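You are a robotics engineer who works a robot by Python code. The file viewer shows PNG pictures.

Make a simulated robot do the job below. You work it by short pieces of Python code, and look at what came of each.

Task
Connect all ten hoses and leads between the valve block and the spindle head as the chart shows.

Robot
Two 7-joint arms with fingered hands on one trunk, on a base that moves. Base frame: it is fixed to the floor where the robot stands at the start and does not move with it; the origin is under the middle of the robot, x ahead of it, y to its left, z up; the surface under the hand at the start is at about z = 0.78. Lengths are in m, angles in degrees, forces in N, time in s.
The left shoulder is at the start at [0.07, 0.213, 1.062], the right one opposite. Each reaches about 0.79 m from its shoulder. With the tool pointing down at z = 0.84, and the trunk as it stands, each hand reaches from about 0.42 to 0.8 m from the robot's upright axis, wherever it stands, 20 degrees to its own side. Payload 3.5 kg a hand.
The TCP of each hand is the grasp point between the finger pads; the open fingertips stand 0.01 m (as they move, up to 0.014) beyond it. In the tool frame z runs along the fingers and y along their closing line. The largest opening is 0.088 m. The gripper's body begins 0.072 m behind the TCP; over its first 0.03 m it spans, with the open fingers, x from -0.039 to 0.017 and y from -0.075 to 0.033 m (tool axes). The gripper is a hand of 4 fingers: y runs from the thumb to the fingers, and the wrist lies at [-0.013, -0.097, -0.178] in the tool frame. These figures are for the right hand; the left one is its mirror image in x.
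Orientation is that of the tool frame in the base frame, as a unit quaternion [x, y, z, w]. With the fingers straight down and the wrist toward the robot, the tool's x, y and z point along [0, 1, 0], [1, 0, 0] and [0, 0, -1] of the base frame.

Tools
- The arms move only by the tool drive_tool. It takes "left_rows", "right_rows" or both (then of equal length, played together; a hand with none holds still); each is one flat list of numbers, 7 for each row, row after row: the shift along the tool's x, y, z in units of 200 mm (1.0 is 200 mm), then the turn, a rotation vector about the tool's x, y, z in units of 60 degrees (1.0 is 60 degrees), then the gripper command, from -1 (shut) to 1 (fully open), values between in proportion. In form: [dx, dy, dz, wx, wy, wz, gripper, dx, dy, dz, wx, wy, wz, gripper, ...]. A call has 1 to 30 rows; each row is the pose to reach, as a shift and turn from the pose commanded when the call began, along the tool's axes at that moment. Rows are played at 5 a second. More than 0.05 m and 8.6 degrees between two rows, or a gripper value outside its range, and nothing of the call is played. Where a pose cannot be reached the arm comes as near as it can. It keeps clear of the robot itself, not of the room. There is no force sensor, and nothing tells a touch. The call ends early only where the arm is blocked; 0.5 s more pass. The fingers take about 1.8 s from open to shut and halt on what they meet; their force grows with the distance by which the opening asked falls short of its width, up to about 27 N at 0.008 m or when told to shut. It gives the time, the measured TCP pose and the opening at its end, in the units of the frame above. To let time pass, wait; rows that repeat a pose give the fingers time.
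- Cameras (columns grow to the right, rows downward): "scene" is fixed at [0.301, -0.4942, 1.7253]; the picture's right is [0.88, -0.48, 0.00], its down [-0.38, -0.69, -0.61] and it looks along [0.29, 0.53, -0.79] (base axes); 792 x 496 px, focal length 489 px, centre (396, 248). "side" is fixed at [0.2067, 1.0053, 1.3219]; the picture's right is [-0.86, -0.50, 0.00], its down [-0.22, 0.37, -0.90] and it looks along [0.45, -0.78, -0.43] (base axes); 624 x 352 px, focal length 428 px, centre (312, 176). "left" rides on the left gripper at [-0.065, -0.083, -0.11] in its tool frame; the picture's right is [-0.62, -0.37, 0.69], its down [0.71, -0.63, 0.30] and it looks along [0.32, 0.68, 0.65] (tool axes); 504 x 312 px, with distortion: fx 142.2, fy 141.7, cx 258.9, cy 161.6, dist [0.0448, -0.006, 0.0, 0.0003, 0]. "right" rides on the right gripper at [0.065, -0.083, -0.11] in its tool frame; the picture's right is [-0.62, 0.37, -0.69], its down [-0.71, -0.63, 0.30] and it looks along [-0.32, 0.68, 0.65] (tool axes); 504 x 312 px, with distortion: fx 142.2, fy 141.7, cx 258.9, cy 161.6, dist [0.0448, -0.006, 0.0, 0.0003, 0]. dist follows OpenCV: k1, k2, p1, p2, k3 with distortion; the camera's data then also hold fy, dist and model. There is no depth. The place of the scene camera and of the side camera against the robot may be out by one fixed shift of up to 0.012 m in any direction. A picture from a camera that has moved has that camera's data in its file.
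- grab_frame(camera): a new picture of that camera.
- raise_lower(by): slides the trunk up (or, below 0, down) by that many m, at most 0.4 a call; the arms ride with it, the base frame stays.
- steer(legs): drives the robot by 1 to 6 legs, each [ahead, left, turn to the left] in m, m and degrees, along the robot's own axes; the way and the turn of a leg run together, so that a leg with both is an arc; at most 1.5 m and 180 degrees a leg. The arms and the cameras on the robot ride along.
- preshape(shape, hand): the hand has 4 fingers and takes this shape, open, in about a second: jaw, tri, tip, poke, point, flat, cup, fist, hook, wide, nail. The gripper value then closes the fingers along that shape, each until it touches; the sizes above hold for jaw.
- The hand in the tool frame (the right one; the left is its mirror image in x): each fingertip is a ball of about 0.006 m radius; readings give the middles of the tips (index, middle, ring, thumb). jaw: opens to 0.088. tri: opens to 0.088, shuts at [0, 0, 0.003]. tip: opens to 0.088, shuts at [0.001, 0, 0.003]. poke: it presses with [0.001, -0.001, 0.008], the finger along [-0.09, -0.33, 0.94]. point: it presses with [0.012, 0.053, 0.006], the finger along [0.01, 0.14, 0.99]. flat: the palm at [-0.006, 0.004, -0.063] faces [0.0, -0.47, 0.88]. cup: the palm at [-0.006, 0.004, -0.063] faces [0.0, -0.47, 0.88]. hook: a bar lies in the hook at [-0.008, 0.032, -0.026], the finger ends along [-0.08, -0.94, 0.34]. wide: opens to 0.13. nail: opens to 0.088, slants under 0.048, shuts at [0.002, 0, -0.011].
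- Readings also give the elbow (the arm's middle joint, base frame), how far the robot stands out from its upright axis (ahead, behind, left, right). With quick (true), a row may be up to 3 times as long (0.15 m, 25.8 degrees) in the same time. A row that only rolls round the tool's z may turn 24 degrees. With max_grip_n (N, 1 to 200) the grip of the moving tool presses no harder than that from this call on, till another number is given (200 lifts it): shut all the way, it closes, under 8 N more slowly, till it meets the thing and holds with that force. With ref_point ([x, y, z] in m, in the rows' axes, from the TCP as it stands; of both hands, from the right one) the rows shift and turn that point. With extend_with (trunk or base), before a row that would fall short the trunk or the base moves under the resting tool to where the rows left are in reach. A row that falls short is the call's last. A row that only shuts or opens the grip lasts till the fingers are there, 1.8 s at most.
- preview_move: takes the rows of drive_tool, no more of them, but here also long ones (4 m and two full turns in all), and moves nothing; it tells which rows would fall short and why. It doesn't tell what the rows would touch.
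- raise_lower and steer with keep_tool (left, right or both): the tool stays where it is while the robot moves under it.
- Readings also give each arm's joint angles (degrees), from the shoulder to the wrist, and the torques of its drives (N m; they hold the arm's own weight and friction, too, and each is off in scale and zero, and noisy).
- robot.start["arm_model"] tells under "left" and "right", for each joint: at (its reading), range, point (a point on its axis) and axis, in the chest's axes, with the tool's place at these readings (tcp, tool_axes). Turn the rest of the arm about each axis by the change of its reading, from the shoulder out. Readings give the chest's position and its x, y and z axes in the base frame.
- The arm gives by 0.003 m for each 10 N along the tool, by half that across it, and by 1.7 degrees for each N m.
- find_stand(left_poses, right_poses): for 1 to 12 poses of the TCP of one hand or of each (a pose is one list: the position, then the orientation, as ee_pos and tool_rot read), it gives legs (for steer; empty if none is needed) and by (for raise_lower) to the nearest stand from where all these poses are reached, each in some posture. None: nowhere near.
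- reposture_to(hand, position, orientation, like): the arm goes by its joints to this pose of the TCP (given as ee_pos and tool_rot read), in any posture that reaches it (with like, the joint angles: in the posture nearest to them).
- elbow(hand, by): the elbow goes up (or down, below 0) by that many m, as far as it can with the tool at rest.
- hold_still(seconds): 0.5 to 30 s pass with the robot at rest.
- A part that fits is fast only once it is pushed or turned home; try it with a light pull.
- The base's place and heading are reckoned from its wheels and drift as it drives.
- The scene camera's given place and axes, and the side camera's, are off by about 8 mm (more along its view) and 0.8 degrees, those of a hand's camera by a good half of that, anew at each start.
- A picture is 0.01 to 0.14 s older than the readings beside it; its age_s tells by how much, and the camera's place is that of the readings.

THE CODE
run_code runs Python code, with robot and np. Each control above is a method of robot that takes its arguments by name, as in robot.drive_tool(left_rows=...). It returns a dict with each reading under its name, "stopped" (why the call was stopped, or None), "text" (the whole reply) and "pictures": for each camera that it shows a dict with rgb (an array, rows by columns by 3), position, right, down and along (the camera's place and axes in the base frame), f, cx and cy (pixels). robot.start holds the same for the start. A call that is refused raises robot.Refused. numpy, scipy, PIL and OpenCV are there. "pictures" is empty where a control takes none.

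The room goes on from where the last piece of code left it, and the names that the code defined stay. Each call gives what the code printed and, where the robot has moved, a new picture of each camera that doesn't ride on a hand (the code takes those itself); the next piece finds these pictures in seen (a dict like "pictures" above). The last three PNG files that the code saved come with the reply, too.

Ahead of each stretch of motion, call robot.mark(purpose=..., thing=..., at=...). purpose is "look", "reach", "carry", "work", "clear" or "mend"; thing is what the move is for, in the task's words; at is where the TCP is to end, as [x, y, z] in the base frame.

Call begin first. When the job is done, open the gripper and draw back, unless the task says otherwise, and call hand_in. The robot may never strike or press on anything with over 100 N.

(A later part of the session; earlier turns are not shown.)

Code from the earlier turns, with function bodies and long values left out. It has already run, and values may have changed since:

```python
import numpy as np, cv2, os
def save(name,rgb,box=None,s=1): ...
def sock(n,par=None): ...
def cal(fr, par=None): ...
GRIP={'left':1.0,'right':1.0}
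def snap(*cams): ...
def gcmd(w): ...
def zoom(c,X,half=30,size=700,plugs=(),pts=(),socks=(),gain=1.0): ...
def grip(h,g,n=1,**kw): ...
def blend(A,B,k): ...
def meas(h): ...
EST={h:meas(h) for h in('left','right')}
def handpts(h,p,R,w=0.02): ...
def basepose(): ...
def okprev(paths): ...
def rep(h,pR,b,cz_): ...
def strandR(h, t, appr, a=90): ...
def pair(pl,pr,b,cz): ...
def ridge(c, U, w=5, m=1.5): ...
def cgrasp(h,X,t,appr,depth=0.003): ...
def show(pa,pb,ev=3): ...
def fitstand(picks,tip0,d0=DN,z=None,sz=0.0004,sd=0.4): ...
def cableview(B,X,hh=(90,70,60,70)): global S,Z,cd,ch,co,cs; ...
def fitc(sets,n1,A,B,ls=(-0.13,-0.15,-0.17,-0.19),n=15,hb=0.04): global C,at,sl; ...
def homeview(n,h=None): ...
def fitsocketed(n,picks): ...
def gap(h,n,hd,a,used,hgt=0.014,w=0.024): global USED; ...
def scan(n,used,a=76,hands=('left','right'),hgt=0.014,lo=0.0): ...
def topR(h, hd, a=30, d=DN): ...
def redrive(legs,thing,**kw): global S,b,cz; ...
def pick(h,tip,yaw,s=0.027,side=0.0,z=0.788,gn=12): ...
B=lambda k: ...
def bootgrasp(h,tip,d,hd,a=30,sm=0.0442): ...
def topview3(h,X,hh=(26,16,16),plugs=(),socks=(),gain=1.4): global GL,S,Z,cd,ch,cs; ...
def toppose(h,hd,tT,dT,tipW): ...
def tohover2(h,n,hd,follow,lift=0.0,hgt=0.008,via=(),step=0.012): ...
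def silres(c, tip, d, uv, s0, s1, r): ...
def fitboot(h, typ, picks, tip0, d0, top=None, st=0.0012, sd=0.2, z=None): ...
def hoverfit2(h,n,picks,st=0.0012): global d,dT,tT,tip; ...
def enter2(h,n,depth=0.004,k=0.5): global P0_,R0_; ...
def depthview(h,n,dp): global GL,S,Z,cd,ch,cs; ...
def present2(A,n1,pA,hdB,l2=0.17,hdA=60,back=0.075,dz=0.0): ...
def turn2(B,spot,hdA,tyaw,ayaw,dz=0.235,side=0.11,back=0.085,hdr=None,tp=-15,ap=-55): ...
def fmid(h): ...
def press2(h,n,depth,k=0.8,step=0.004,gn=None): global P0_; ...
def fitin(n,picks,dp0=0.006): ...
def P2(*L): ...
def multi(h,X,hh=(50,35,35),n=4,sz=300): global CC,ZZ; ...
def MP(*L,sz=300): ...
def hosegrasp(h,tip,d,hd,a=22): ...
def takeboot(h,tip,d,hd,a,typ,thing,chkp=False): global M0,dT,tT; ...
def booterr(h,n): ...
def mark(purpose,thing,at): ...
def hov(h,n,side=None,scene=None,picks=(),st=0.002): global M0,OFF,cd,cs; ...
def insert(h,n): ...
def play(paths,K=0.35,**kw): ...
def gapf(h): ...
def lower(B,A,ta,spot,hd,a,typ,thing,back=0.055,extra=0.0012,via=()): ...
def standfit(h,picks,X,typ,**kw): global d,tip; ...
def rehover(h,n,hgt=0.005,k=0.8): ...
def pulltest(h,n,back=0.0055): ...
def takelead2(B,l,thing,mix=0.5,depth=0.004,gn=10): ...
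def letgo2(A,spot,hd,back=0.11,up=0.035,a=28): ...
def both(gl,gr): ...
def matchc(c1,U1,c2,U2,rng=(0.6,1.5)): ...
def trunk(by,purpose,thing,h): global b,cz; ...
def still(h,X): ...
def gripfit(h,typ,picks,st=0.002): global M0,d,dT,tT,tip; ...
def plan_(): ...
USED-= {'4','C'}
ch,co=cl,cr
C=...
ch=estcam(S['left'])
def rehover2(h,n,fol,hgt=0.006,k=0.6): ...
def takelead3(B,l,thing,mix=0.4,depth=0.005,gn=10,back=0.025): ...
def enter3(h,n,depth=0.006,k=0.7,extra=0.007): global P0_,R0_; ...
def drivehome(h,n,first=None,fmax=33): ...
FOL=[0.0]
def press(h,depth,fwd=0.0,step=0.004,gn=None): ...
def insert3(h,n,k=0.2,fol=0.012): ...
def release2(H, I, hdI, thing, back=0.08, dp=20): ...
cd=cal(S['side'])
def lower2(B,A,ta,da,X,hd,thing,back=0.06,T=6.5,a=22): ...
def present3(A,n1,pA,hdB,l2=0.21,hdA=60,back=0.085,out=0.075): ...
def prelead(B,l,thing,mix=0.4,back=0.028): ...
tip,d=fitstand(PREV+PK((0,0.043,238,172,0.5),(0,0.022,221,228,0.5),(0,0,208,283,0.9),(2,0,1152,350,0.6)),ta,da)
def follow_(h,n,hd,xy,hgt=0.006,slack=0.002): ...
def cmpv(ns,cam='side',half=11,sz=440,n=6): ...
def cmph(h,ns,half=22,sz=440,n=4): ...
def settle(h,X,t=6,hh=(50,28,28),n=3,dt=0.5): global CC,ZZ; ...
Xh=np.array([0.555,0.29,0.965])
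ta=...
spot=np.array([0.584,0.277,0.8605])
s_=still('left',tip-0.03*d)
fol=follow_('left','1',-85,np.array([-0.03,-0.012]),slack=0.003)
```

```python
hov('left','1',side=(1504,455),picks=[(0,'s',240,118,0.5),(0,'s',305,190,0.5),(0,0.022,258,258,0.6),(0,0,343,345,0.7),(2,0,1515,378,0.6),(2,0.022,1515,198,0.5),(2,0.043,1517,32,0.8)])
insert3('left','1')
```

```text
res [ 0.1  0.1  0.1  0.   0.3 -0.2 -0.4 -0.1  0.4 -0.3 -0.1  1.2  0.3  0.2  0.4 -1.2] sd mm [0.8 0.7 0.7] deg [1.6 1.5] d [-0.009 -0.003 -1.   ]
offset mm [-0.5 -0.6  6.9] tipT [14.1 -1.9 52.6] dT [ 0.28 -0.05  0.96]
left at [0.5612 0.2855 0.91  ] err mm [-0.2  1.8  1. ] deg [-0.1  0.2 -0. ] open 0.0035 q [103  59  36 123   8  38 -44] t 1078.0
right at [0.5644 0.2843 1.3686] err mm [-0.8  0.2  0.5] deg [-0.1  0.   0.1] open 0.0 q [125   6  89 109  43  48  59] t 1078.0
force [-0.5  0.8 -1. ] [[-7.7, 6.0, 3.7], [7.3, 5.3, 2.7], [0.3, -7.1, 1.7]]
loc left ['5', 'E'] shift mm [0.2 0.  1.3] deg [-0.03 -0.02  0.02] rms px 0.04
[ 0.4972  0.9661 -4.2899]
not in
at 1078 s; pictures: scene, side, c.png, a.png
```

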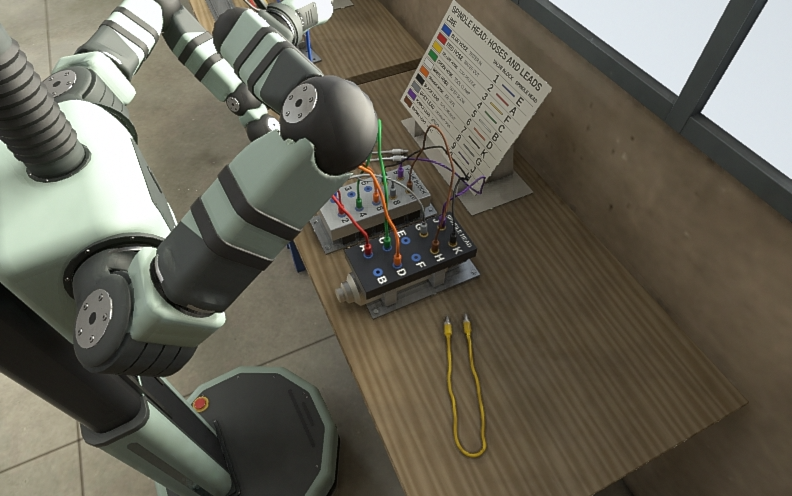

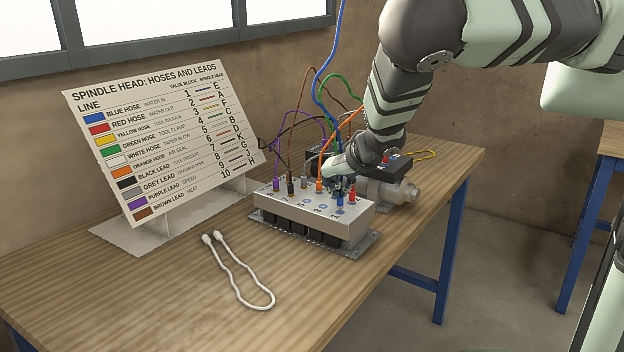

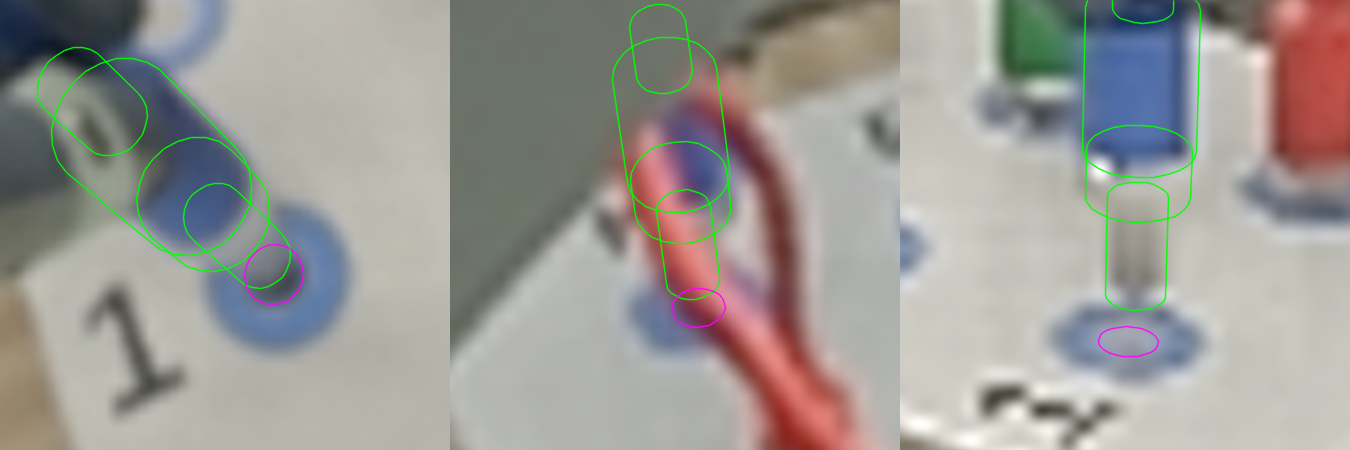

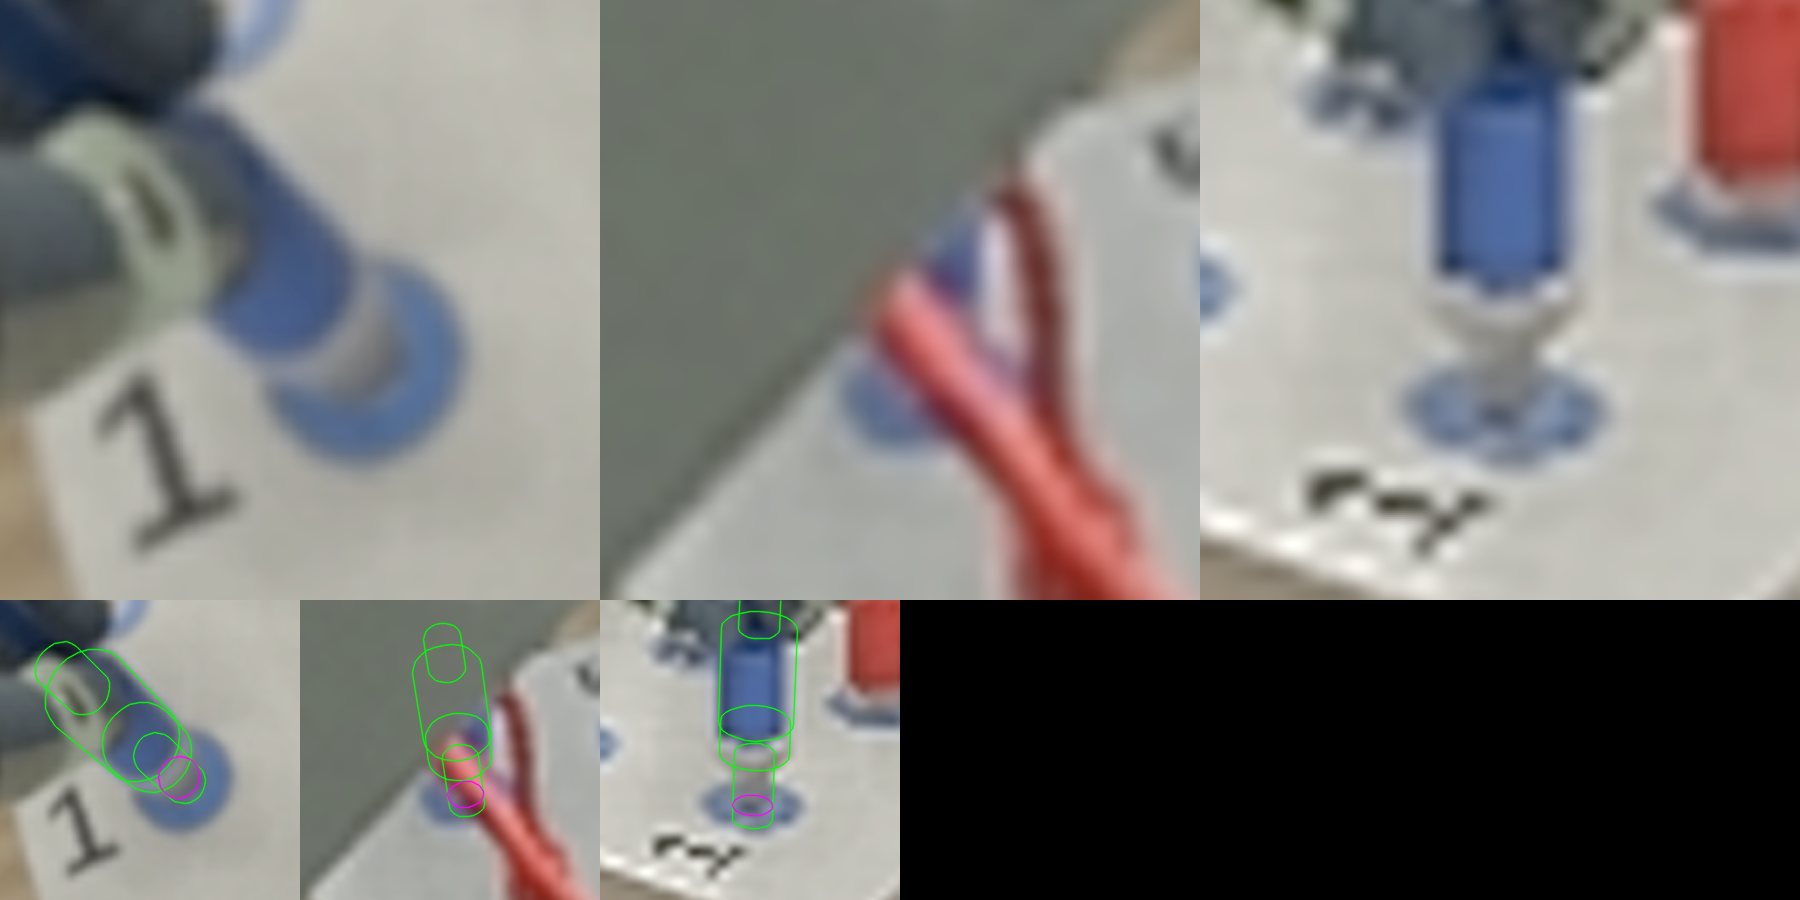

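```python
import inspect
FOL[0]=0.012
drivehome('left','1')
```

```text
cmd 18 force [-3.4  1.3 -4.2] depth [-0.9 -0.7 13. ] open 0.0041 [[-7.6, 7.0, 2.8], [8.0, 5.7, 2.7], [-1.5, -6.3, 1.8]] t 1079.8
   boot off / tip depth mm [  2.   -1.5 -11.9]
cmd 26 force [  0.5  -1.6 -14. ] depth [-1.8 -0.3 18.2] open 0.0047 [[-7.6, 7.0, 2.8], [8.0, 5.7, 2.7], [-1.5, -6.3, 1.8]] t 1080.6
   boot off / tip depth mm [  1.3  -0.7 -17.1]
cmd 33 force [ -2.2  -0.5 -19.4] depth [-3.6  0.1 18.7] open 0.0059 [[-6.5, 5.4, 1.7], [7.1, 4.2, 0.8], [-0.4, -6.9, 1.7]] t 1081.4
   boot off / tip depth mm [  0.9   0.2 -17. ]
bottomed
at 1081 s; pictures: scene, side, a.png
```

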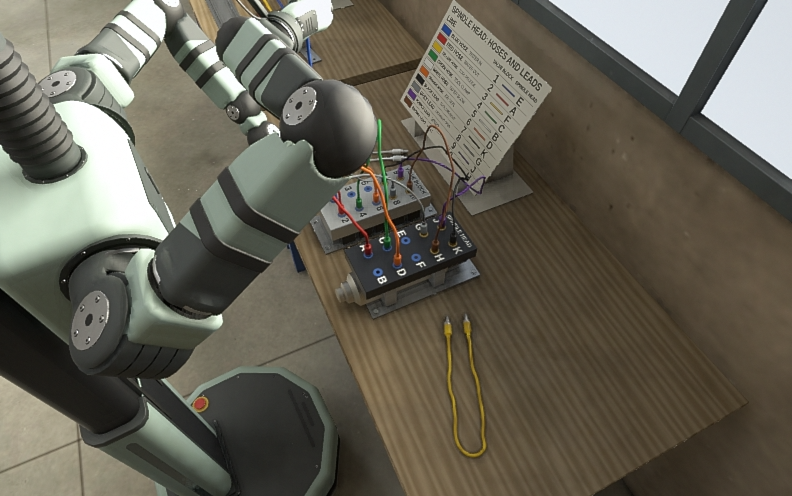

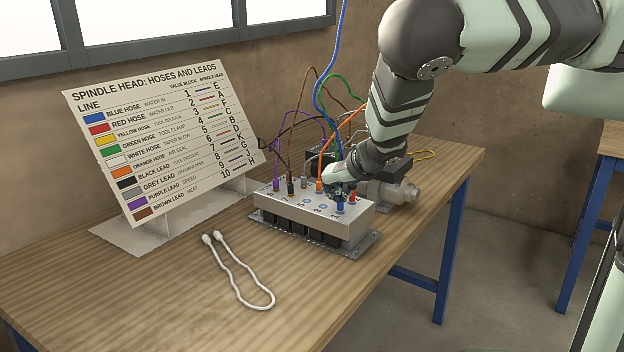

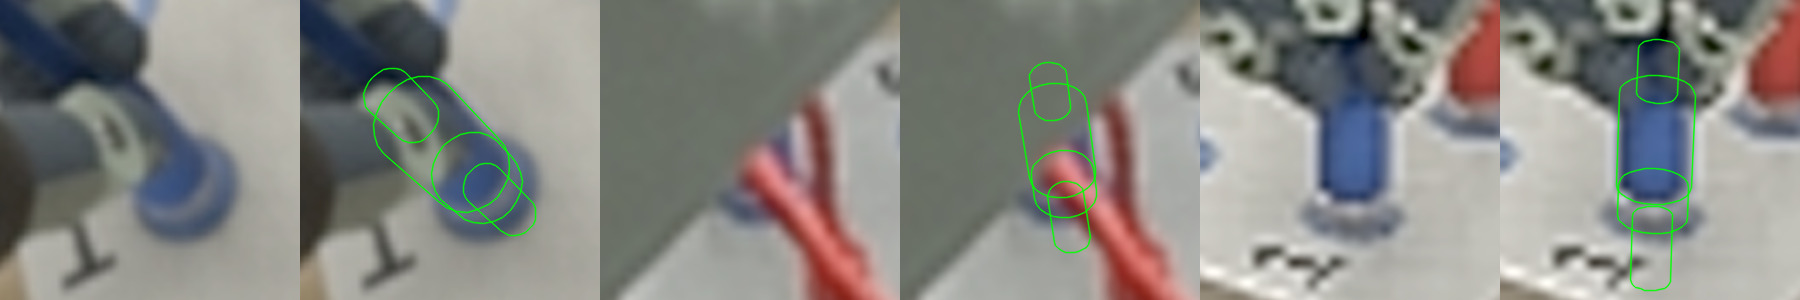

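```python
pulltest('left','1',back=0.007)
```

```text
cmd 11 force [-4.   2.5 10.4] depth [ 0.7 -0.2 12.1] open 0.0026 [[-8.4, 6.8, 3.4], [8.6, 2.0, 1.7], [-0.9, -4.5, 0.7]] t 1082.5
[ -2.435    0.2099 -10.43  ]
at 1083 s; pictures: scene, side, a.png
```

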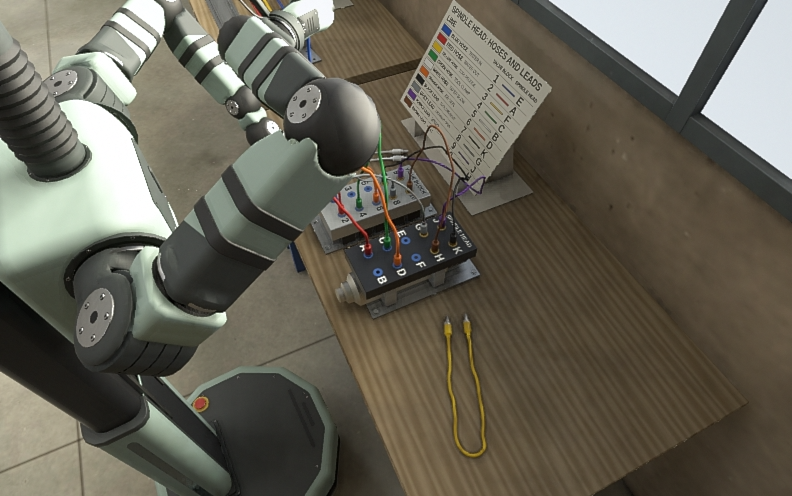

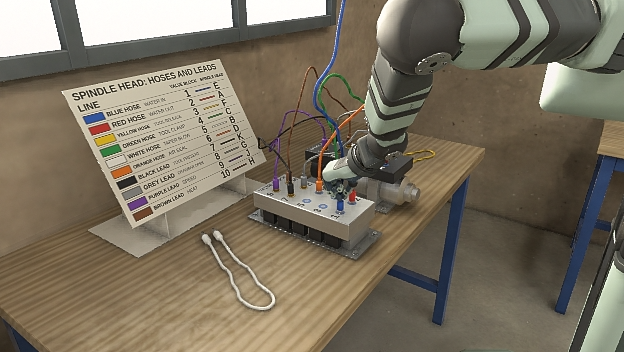

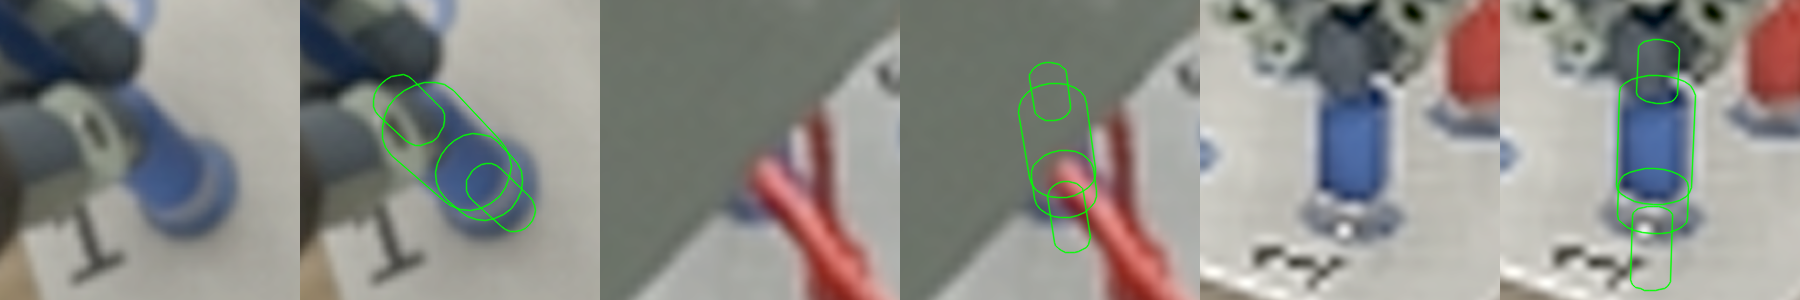

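```python
USED.add('1')
import dis
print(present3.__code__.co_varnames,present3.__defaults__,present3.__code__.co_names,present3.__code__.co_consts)
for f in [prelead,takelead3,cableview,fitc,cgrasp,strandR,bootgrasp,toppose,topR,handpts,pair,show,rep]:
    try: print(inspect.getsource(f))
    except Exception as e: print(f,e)
```

```text
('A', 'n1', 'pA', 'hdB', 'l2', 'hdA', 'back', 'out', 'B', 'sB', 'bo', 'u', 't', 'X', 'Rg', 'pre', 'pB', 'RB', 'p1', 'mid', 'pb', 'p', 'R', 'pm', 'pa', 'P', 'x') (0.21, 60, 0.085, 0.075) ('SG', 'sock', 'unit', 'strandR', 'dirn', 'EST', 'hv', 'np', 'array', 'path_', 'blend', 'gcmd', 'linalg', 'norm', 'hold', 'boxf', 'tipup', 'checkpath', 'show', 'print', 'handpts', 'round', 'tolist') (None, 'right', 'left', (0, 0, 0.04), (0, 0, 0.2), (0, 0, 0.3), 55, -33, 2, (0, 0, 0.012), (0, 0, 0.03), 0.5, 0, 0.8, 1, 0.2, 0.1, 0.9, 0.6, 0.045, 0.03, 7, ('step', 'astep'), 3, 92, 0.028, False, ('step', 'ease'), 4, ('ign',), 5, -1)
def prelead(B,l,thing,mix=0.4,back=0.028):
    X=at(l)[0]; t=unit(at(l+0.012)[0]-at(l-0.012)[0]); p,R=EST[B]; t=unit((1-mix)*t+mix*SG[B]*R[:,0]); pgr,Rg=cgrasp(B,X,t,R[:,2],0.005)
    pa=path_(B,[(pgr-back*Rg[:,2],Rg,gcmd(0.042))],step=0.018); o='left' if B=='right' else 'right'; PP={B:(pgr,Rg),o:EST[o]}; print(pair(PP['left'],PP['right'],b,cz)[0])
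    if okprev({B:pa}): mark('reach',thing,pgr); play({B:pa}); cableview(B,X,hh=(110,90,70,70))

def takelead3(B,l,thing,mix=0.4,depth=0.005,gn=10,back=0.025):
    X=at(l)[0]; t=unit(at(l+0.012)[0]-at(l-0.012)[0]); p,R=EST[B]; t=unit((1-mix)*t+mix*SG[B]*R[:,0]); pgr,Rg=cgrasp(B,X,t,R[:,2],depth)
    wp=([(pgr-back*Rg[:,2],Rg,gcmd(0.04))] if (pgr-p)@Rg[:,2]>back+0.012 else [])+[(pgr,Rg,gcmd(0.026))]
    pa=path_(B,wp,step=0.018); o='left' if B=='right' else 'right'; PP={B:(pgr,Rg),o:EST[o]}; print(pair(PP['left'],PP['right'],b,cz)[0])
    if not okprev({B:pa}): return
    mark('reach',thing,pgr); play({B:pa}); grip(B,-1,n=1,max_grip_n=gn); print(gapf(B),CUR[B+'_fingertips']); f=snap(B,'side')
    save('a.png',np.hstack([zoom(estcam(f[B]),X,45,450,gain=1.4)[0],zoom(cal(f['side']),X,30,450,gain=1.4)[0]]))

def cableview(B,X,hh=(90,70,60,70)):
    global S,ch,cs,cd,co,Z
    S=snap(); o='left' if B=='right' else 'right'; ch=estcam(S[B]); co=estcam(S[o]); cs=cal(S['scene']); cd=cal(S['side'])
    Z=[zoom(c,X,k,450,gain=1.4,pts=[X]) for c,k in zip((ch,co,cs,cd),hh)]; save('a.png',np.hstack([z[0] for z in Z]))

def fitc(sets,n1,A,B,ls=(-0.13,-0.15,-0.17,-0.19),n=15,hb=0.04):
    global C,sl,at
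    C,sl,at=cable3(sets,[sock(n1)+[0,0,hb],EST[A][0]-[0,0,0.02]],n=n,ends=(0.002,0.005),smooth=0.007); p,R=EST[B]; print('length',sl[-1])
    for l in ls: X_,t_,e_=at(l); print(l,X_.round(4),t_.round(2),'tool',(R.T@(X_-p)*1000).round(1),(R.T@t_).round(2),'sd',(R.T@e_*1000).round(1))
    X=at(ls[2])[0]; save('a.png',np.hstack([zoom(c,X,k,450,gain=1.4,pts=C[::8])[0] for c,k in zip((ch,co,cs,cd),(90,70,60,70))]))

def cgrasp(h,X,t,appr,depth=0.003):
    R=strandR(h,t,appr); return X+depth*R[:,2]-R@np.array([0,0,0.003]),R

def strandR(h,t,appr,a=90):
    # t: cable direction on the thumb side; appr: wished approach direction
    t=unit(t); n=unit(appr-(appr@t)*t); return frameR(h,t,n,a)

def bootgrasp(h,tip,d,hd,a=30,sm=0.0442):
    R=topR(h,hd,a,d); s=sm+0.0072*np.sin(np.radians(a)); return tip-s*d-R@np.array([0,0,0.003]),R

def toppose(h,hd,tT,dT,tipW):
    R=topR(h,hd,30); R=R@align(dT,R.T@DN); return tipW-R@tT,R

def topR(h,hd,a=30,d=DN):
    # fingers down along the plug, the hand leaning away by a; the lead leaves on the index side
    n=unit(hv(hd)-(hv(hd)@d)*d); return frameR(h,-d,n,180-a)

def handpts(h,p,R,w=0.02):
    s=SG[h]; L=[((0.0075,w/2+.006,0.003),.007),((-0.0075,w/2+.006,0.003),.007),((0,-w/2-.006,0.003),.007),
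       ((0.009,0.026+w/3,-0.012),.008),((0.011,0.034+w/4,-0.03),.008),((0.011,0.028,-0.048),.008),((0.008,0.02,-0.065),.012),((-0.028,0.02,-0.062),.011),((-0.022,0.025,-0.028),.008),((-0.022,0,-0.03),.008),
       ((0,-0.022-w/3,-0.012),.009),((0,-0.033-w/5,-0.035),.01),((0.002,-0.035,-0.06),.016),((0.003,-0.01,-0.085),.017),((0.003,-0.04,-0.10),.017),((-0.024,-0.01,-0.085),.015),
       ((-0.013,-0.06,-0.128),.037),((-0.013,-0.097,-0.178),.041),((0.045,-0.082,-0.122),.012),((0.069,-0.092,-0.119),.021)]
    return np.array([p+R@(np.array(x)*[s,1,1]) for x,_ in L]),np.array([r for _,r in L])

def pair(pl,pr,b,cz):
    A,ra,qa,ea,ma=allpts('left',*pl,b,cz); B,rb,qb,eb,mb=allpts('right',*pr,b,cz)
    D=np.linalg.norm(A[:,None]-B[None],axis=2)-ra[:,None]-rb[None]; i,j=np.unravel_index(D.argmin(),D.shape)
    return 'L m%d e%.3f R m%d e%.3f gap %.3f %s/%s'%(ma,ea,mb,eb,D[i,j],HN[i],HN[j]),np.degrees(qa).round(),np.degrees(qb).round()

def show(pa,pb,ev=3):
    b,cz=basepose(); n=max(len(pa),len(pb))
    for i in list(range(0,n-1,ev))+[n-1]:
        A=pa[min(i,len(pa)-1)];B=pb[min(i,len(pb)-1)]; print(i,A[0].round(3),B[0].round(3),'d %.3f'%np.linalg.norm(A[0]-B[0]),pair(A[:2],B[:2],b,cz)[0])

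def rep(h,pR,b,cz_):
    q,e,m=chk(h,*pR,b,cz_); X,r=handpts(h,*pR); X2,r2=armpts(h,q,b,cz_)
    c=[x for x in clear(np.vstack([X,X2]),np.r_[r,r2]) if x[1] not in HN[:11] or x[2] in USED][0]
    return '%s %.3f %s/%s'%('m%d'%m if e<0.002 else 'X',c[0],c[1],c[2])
at 1083 s; pictures: none, as the robot has not moved
```

```python
b,cz=basepose(); print(b,cz,EST['right'][0])
g0=GRIP['left']; GRIP['left']=gcmd(0.024)
for off in ([0.09,-0.15,0.46],[0.07,-0.09,0.475],[0.10,-0.07,0.475]):
    print('---',off,np.linalg.norm(np.array(off)-[0,0,0.04]))
    P,X,pre=present3('right','1',sock('1')+off,-85,l2=0.195); print(X,pre)
GRIP['left']=g0
```

```text
(np.float64(0.11000236185036996), np.float64(0.07541504296928588), np.float64(-0.10911894078743413)) 1.2579 [0.5652 0.2841 1.3561]
--- [0.09, -0.15, 0.46] 0.45497252664309307
left rows 16 min margin 0 ikerr 0.020 closest 0.019 ('idx1', '1', 0)
right rows 13 min margin 26 ikerr 0.000 closest 0.254 ('ringA', 'chart', 12)
0 [0.557 0.296 0.906] [0.565 0.284 1.356] d 0.450 L m21 e0.000 R m27 e0.000 gap 0.228 fa1/th1
5 [0.554 0.357 0.999] [0.584 0.251 1.353] d 0.371 L m15 e0.000 R m30 e0.000 gap 0.229 cam/th1
10 [0.563 0.341 1.142] [0.643 0.148 1.327] d 0.279 L m8 e0.000 R m25 e0.000 gap 0.223 cam/th1
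15 [0.576 0.249 1.174] [0.652 0.132 1.32 ] d 0.202 L m0 e0.020 R m25 e0.000 gap 0.169 idx/th
[[0.46, 0.26, 1.04], [0.46, 0.31, 1.05], [0.45, 0.33, 1.1], [0.45, 0.33, 1.16], [0.45, 0.34, 1.21], [0.45, 0.34, 1.26], [0.45, 0.32, 1.28], [0.45, 0.28, 1.28]]
[0.622  0.1825 1.1344] [0.5763 0.2487 1.1739]
--- [0.07, -0.09, 0.475] 0.44969434063594793
left rows 16 min margin 0 ikerr 0.021 closest 0.019 ('idx1', '1', 0)
right rows 11 min margin 25 ikerr 0.000 closest 0.281 ('ringA', 'chart', 10)
0 [0.557 0.296 0.906] [0.565 0.284 1.356] d 0.450 L m21 e0.000 R m27 e0.000 gap 0.228 fa1/th1
5 [0.553 0.358 1.001] [0.586 0.256 1.352] d 0.367 L m15 e0.000 R m32 e0.000 gap 0.227 cam/th1
10 [0.556 0.347 1.146] [0.632 0.192 1.335] d 0.256 L m7 e0.000 R m30 e0.000 gap 0.202 cam/th2
15 [0.561 0.29  1.174] [0.632 0.192 1.335] d 0.202 L m0 e0.021 R m30 e0.000 gap 0.170 idx/th1
[[0.46, 0.26, 1.04], [0.46, 0.31, 1.05], [0.45, 0.33, 1.1], [0.45, 0.34, 1.16], [0.45, 0.35, 1.22], [0.44, 0.35, 1.27], [0.43, 0.35, 1.27], [0.43, 0.33, 1.27]]
[0.6086 0.2226 1.1443] [0.5607 0.2904 1.1743]
--- [0.1, -0.07, 0.475] 0.4518019477602991
left rows 16 min margin 1 ikerr 0.000 closest 0.019 ('idx1', '1', 0)
right rows 11 min margin 29 ikerr 0.000 closest 0.258 ('ringA', 'chart', 10)
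0 [0.557 0.296 0.906] [0.565 0.284 1.356] d 0.450 L m21 e0.000 R m27 e0.000 gap 0.228 j5/th1
5 [0.554 0.358 1.003] [0.595 0.262 1.352] d 0.365 L m15 e0.000 R m32 e0.000 gap 0.225 cam/flange
10 [0.565 0.349 1.148] [0.662 0.212 1.335] d 0.252 L m8 e0.000 R m29 e0.000 gap 0.190 cam/flange
15 [0.579 0.302 1.175] [0.662 0.212 1.335] d 0.202 L m0 e0.000 R m29 e0.000 gap 0.168 idx/th1
[[0.46, 0.26, 1.04], [0.46, 0.31, 1.05], [0.46, 0.33, 1.1], [0.45, 0.34, 1.16], [0.45, 0.35, 1.22], [0.45, 0.35, 1.27], [0.45, 0.35, 1.28], [0.45, 0.34, 1.28]]
[0.6287 0.2358 1.1448] [0.579  0.3023 1.1751]
at 1083 s; pictures: none, as the robot has not moved
```

```python
S=snap(); X=np.array([0.62,0.12,1.0])
a1=zoom(cal(S['scene']),X,90,850,gain=1.3,pts=[sock('E')])[0]; a2=zoom(cal(S['side']),X,90,850,gain=1.3,pts=[sock('E')])[0]
save('a.png',np.hstack([a1,a2]))
save('b.png',np.hstack([cv2.resize(S['left']['rgb'],None,fx=1.7,fy=1.7,interpolation=cv2.INTER_CUBIC),cv2.resize(S['right']['rgb'],None,fx=1.7,fy=1.7,interpolation=cv2.INTER_CUBIC)]))
print({n:sock(n).round(3).tolist() for n in ['1','2','3','4','5','6','7','8','9','10','A','B','C','D','E','F','G','H','J','K']})
```

```text
{'1': [0.562, 0.282, 0.86], '2': [0.559, 0.233, 0.86], '3': [0.606, 0.279, 0.86], '4': [0.602, 0.229, 0.86], '5': [0.65, 0.276, 0.86], '6': [0.646, 0.226, 0.86], '7': [0.694, 0.273, 0.86], '8': [0.69, 0.223, 0.86], '9': [0.738, 0.27, 0.86], '10': [0.734, 0.22, 0.86], 'A': [0.547, 0.073, 0.896], 'B': [0.543, 0.023, 0.896], 'C': [0.591, 0.07, 0.896], 'D': [0.587, 0.02, 0.896], 'E': [0.635, 0.067, 0.896], 'F': [0.631, 0.017, 0.896], 'G': [0.679, 0.063, 0.896], 'H': [0.675, 0.014, 0.896], 'J': [0.722, 0.06, 0.896], 'K': [0.719, 0.01, 0.896]}
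at 1083 s; pictures: a.png, b.png
```

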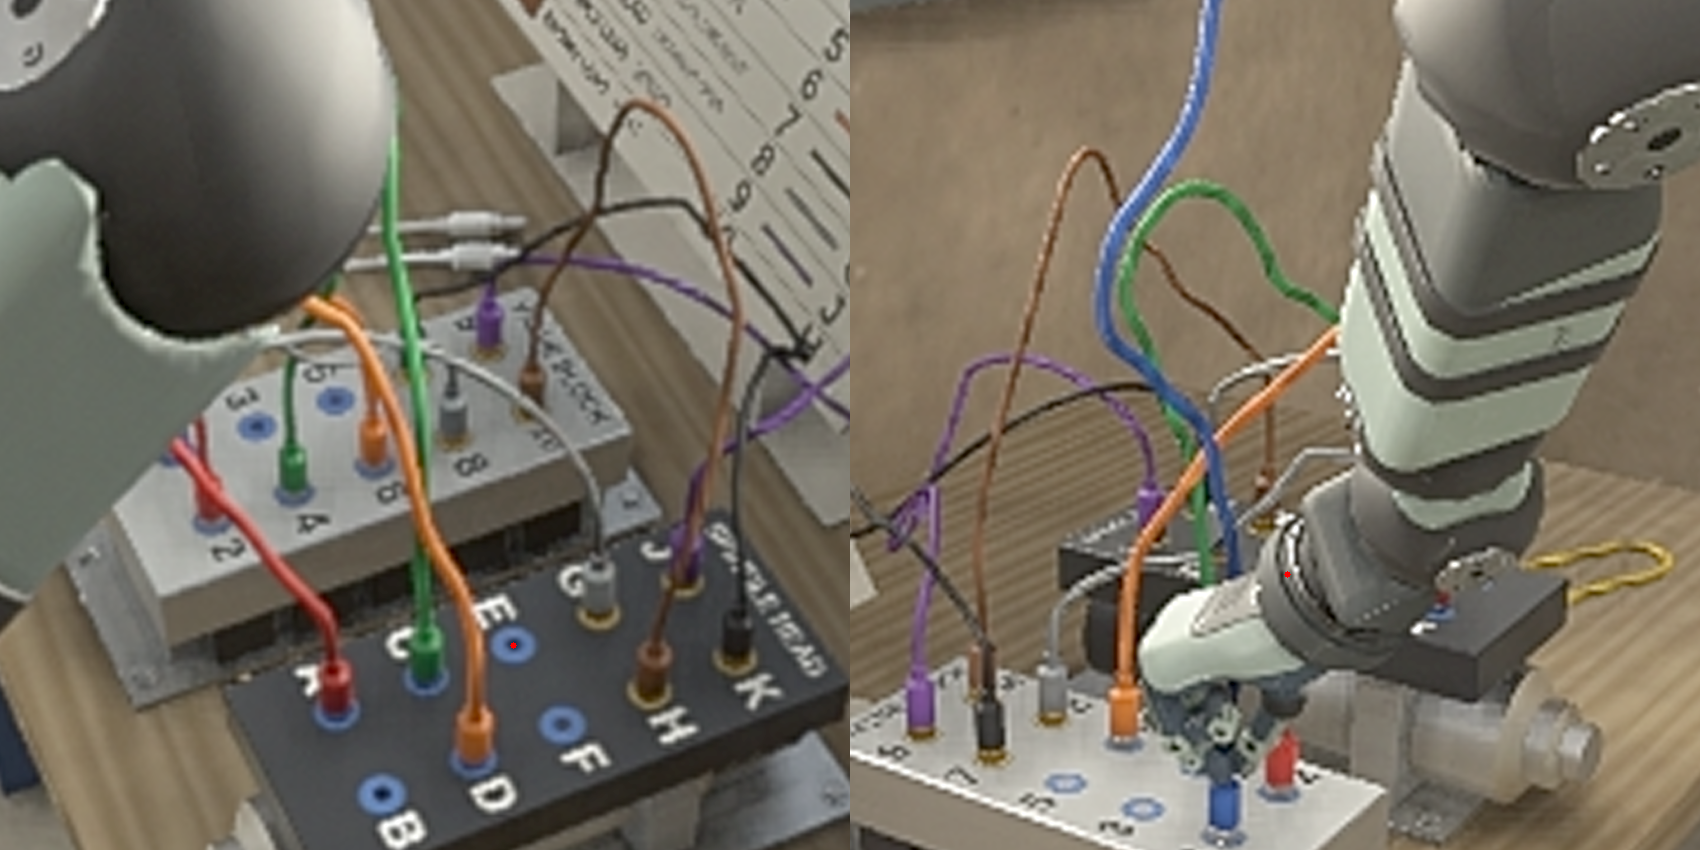

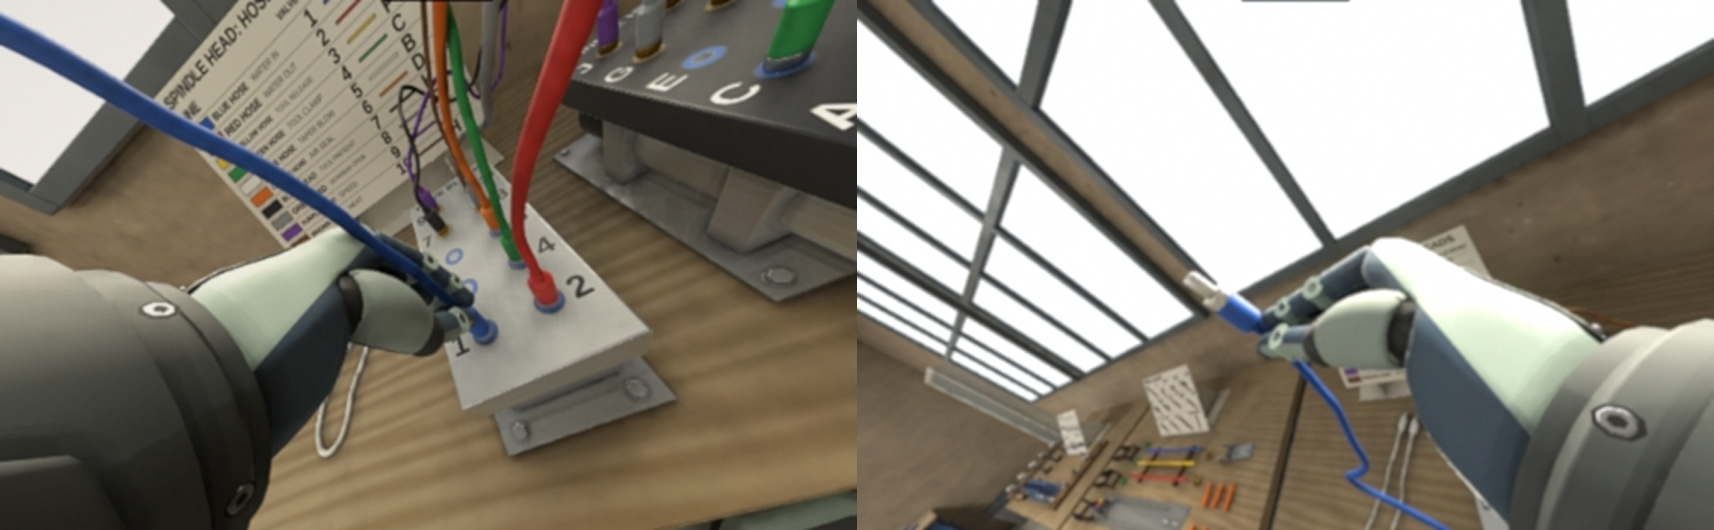

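```python
g0=GRIP['left']; GRIP['left']=gcmd(0.024)
P,X,pre=present3('right','1',sock('1')+[0.115,-0.085,0.465],-85,l2=0.185); print(X,pre); ok=okprev(P)
GRIP['left']=g0; print(ok)
if ok:
    mark('reach','blue hose',pre); grip('left',gcmd(0.024)); play(P); cableview('left',X,hh=(110,90,70,70))
```

```text
left rows 16 min margin 2 ikerr 0.000 closest 0.019 ('idx1', '1', 0)
right rows 12 min margin 29 ikerr 0.000 closest 0.240 ('ringA', 'chart', 11)
0 [0.557 0.296 0.906] [0.565 0.284 1.356] d 0.450 L m21 e0.000 R m27 e0.000 gap 0.228 j5/th1
5 [0.555 0.358 1.003] [0.594 0.262 1.352] d 0.363 L m15 e0.000 R m32 e0.000 gap 0.223 cam/th1
10 [0.57  0.347 1.15 ] [0.673 0.201 1.328] d 0.252 L m9 e0.000 R m33 e0.000 gap 0.198 cam/flange
15 [0.591 0.291 1.18 ] [0.677 0.197 1.325] d 0.193 L m2 e0.000 R m32 e0.000 gap 0.158 idx/th1
[[0.46, 0.26, 1.04], [0.46, 0.31, 1.05], [0.46, 0.33, 1.1], [0.46, 0.34, 1.16], [0.46, 0.34, 1.22], [0.46, 0.35, 1.27], [0.46, 0.34, 1.29], [0.46, 0.32, 1.29]]
[0.6402 0.2246 1.1462] [0.5912 0.2905 1.1801]
True
left open 0.0257 tips [[-0.0061, 0.0185, 0.0035], [0.0003, -0.0189, 0.0018]] t 1083.7
right at [0.6771 0.1964 1.3263] err mm [ 0.  -1.   0.8] deg [-0.  -0.5 -0. ] open 0.0 q [119  12  79 104  39  56  54] t 1087.5
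left at [0.5909 0.2909 1.1795] err mm [-0.3  0.4 -0.6] deg [ 0.   0.2 -0.2] open 0.0439 q [136  92  40 142  13  36   0] t 1087.5
at 1088 s; pictures: scene, side, a.png
```

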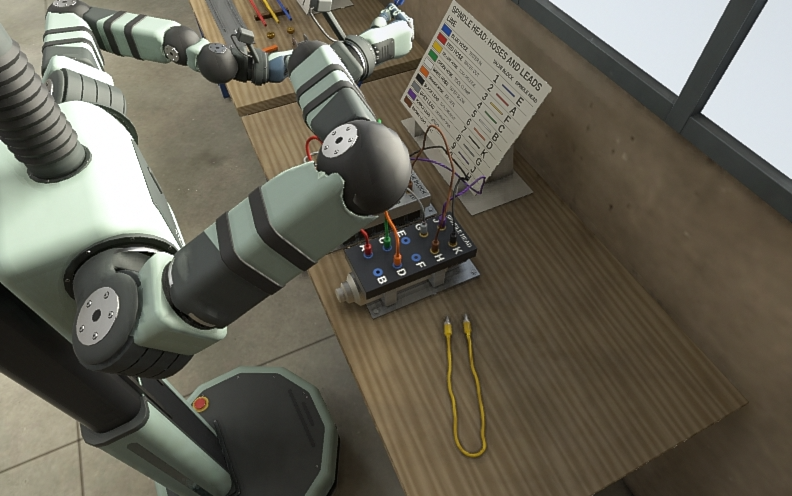

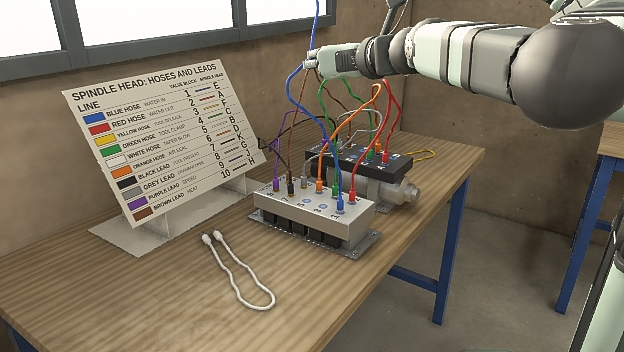

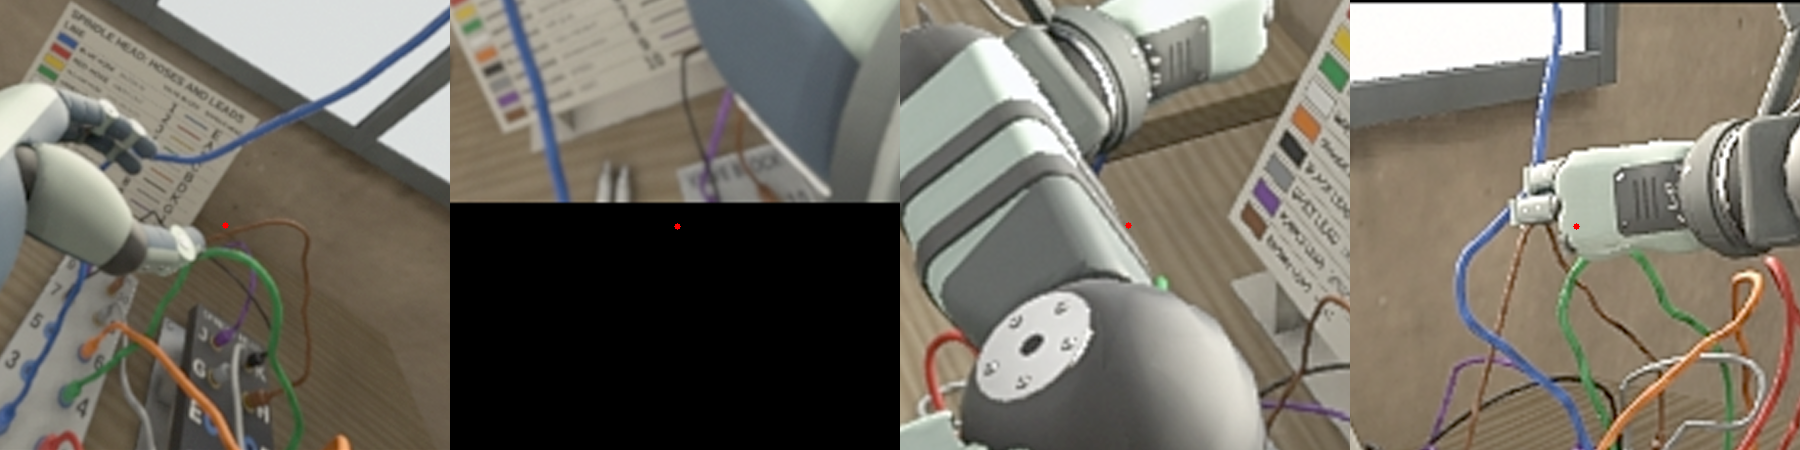

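```python
Xc=np.array([0.64,0.25,1.12])
Z=[zoom(ch,Xc+[0,0,0.03],150,600,gain=1.4),zoom(co,[0.67,0.25,1.27],90,600,gain=1.4),zoom(cd,Xc+[0,0,-0.03],115,600,gain=1.4)]
save('a.png',np.hstack([z[0] for z in Z]))
```

```text
at 1088 s; pictures: a.png
```

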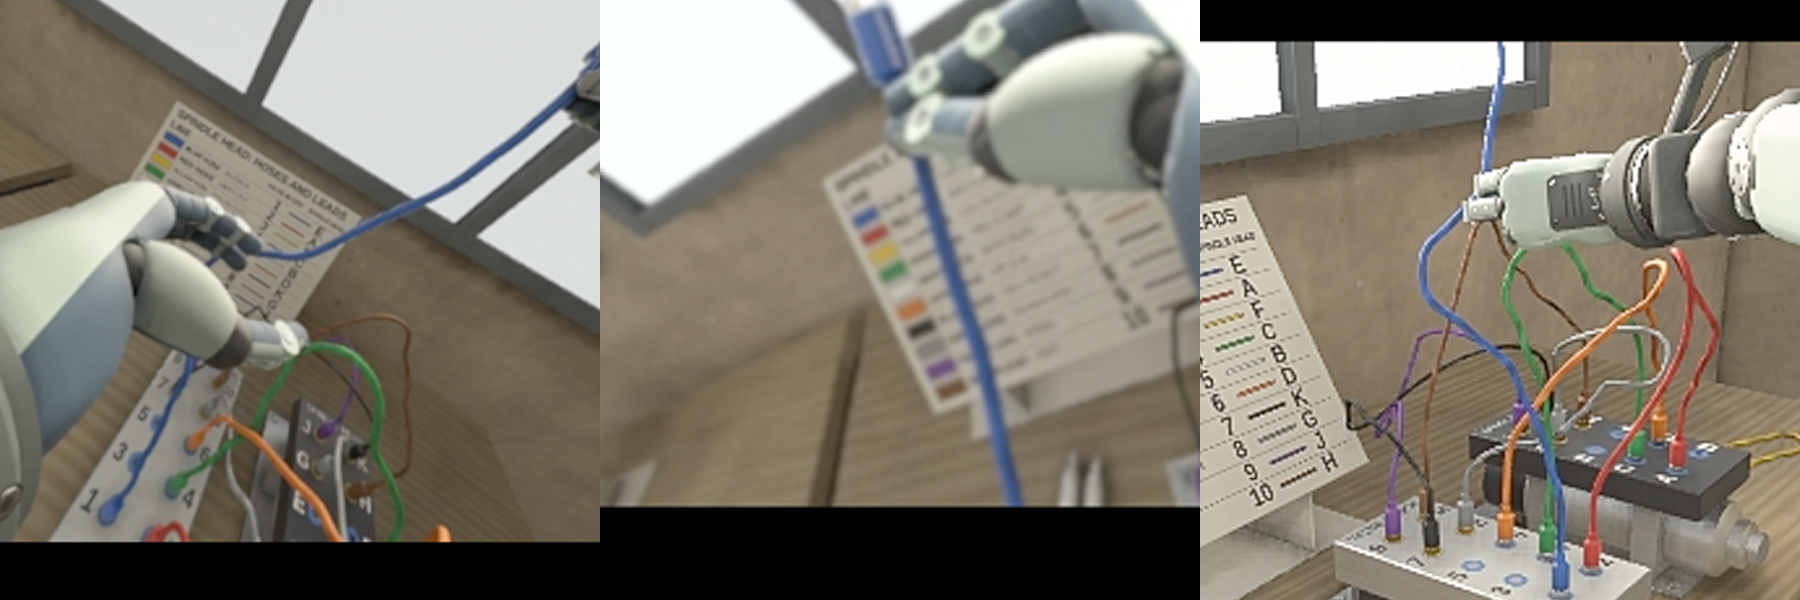

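```python
def CZ(i,c,L,w=3,sg=0.6,n=600):
    U=[Z[i][1]((x-n*i,y)) for x,y in L]; return (c,ridge(c,U,w) if w else U,sg)
sets=[CZ(0,ch,[(565,101),(520,135),(475,168),(430,196),(385,216),(340,238),(300,256),(272,254)],w=4),
      CZ(0,ch,[(214,263),(208,270)],w=0,sg=1.0),
      CZ(0,ch,[(190,365),(181,390),(163,420),(150,447),(135,475)],w=0,sg=1.0),
      CZ(1,co,[(922,175),(935,220),(950,270),(970,320),(985,375),(998,430),(1012,490)],w=5,sg=1.0),
      CZ(2,cd,[(1501,55),(1497,90),(1492,125),(1487,160)],w=0,sg=0.7),
      CZ(2,cd,[(1457,217),(1435,238),(1423,265),(1427,295),(1450,320),(1480,342),(1508,365),(1525,400),(1545,445),(1556,490),(1560,540)],w=0,sg=0.7)]
fitc(sets,'1','right','left',ls=(-0.13,-0.15,-0.17,-0.19),n=15)
print(C[::20].round(3))
```

```text
cable res [ 0.1 -0.   0.1 -0.5  1.1  0.2 -0.7  0.1  0.1  0.2 -0.3 -0.1  0.3  0.1  0.   0.4 -0.1  0.2  0.2 -0.3 -0.8  0.4 -0.3  0.3 -0.7 -0.  -0.2  0.3  0.2  0.3 -0.1  0.2 -0.8
  0.6 -0.4 -0.   0.1]
length 0.4869026565479655
-0.13 [0.6485 0.2576 1.1949] [ 0.06 -0.4   0.91] tool [-32.2  23.9  54.9] [-0.96 -0.27  0.11] sd [ 0.1 -0.8 -1.1]
-0.15 [0.6498 0.2673 1.1774] [-0.2  -0.56  0.8 ] tool [-14.   32.2  52.6] [-0.82 -0.56  0.11] sd [ 0.3 -0.9 -2.1]
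-0.17 [0.6558 0.2799 1.1628] [-0.37 -0.68  0.64] tool [ 0.8 45.8 50. ] [-0.64 -0.75  0.15] sd [ 0.1 -0.9 -3.8]
-0.19 [0.6634 0.294  1.1511] [-0.36 -0.72  0.59] tool [12.6 61.3 46.5] [-0.6  -0.77  0.2 ] sd [-0.4 -0.7 -4.1]
[[0.562 0.282 0.901]
 [0.566 0.284 0.937]
 [0.572 0.285 0.972]
 [0.584 0.288 1.005]
 [0.599 0.289 1.036]
 [0.617 0.296 1.061]
 [0.639 0.309 1.081]
 [0.659 0.319 1.102]
 [0.669 0.314 1.128]
 [0.664 0.295 1.15 ]
 [0.653 0.274 1.169]
 [0.649 0.258 1.195]
 [0.652 0.245 1.224]
 [0.654 0.23  1.253]
 [0.661 0.219 1.283]]
at 1088 s; pictures: a.png
```

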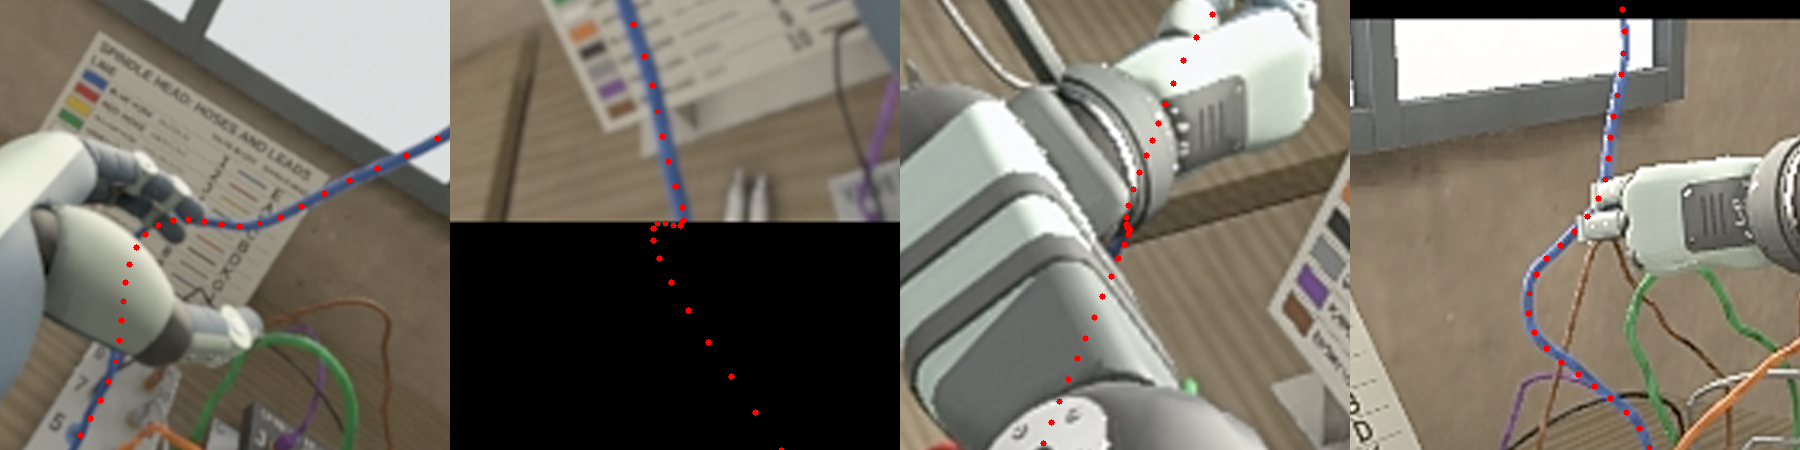

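```python
sets0=sets
prelead('left',-0.165,'blue hose',mix=0.35)
```

```text
L m18 e0.000 R m32 e0.000 gap 0.143 cam/flange
left at [0.6388 0.2957 1.1748] err mm [ 0.1 -0.1  0.1] deg [ 0.3 -0.1  0. ] open 0.0432 q [123  79  32 130 -29  26 -46] t 1089.1
at 1089 s; pictures: scene, side, a.png
```

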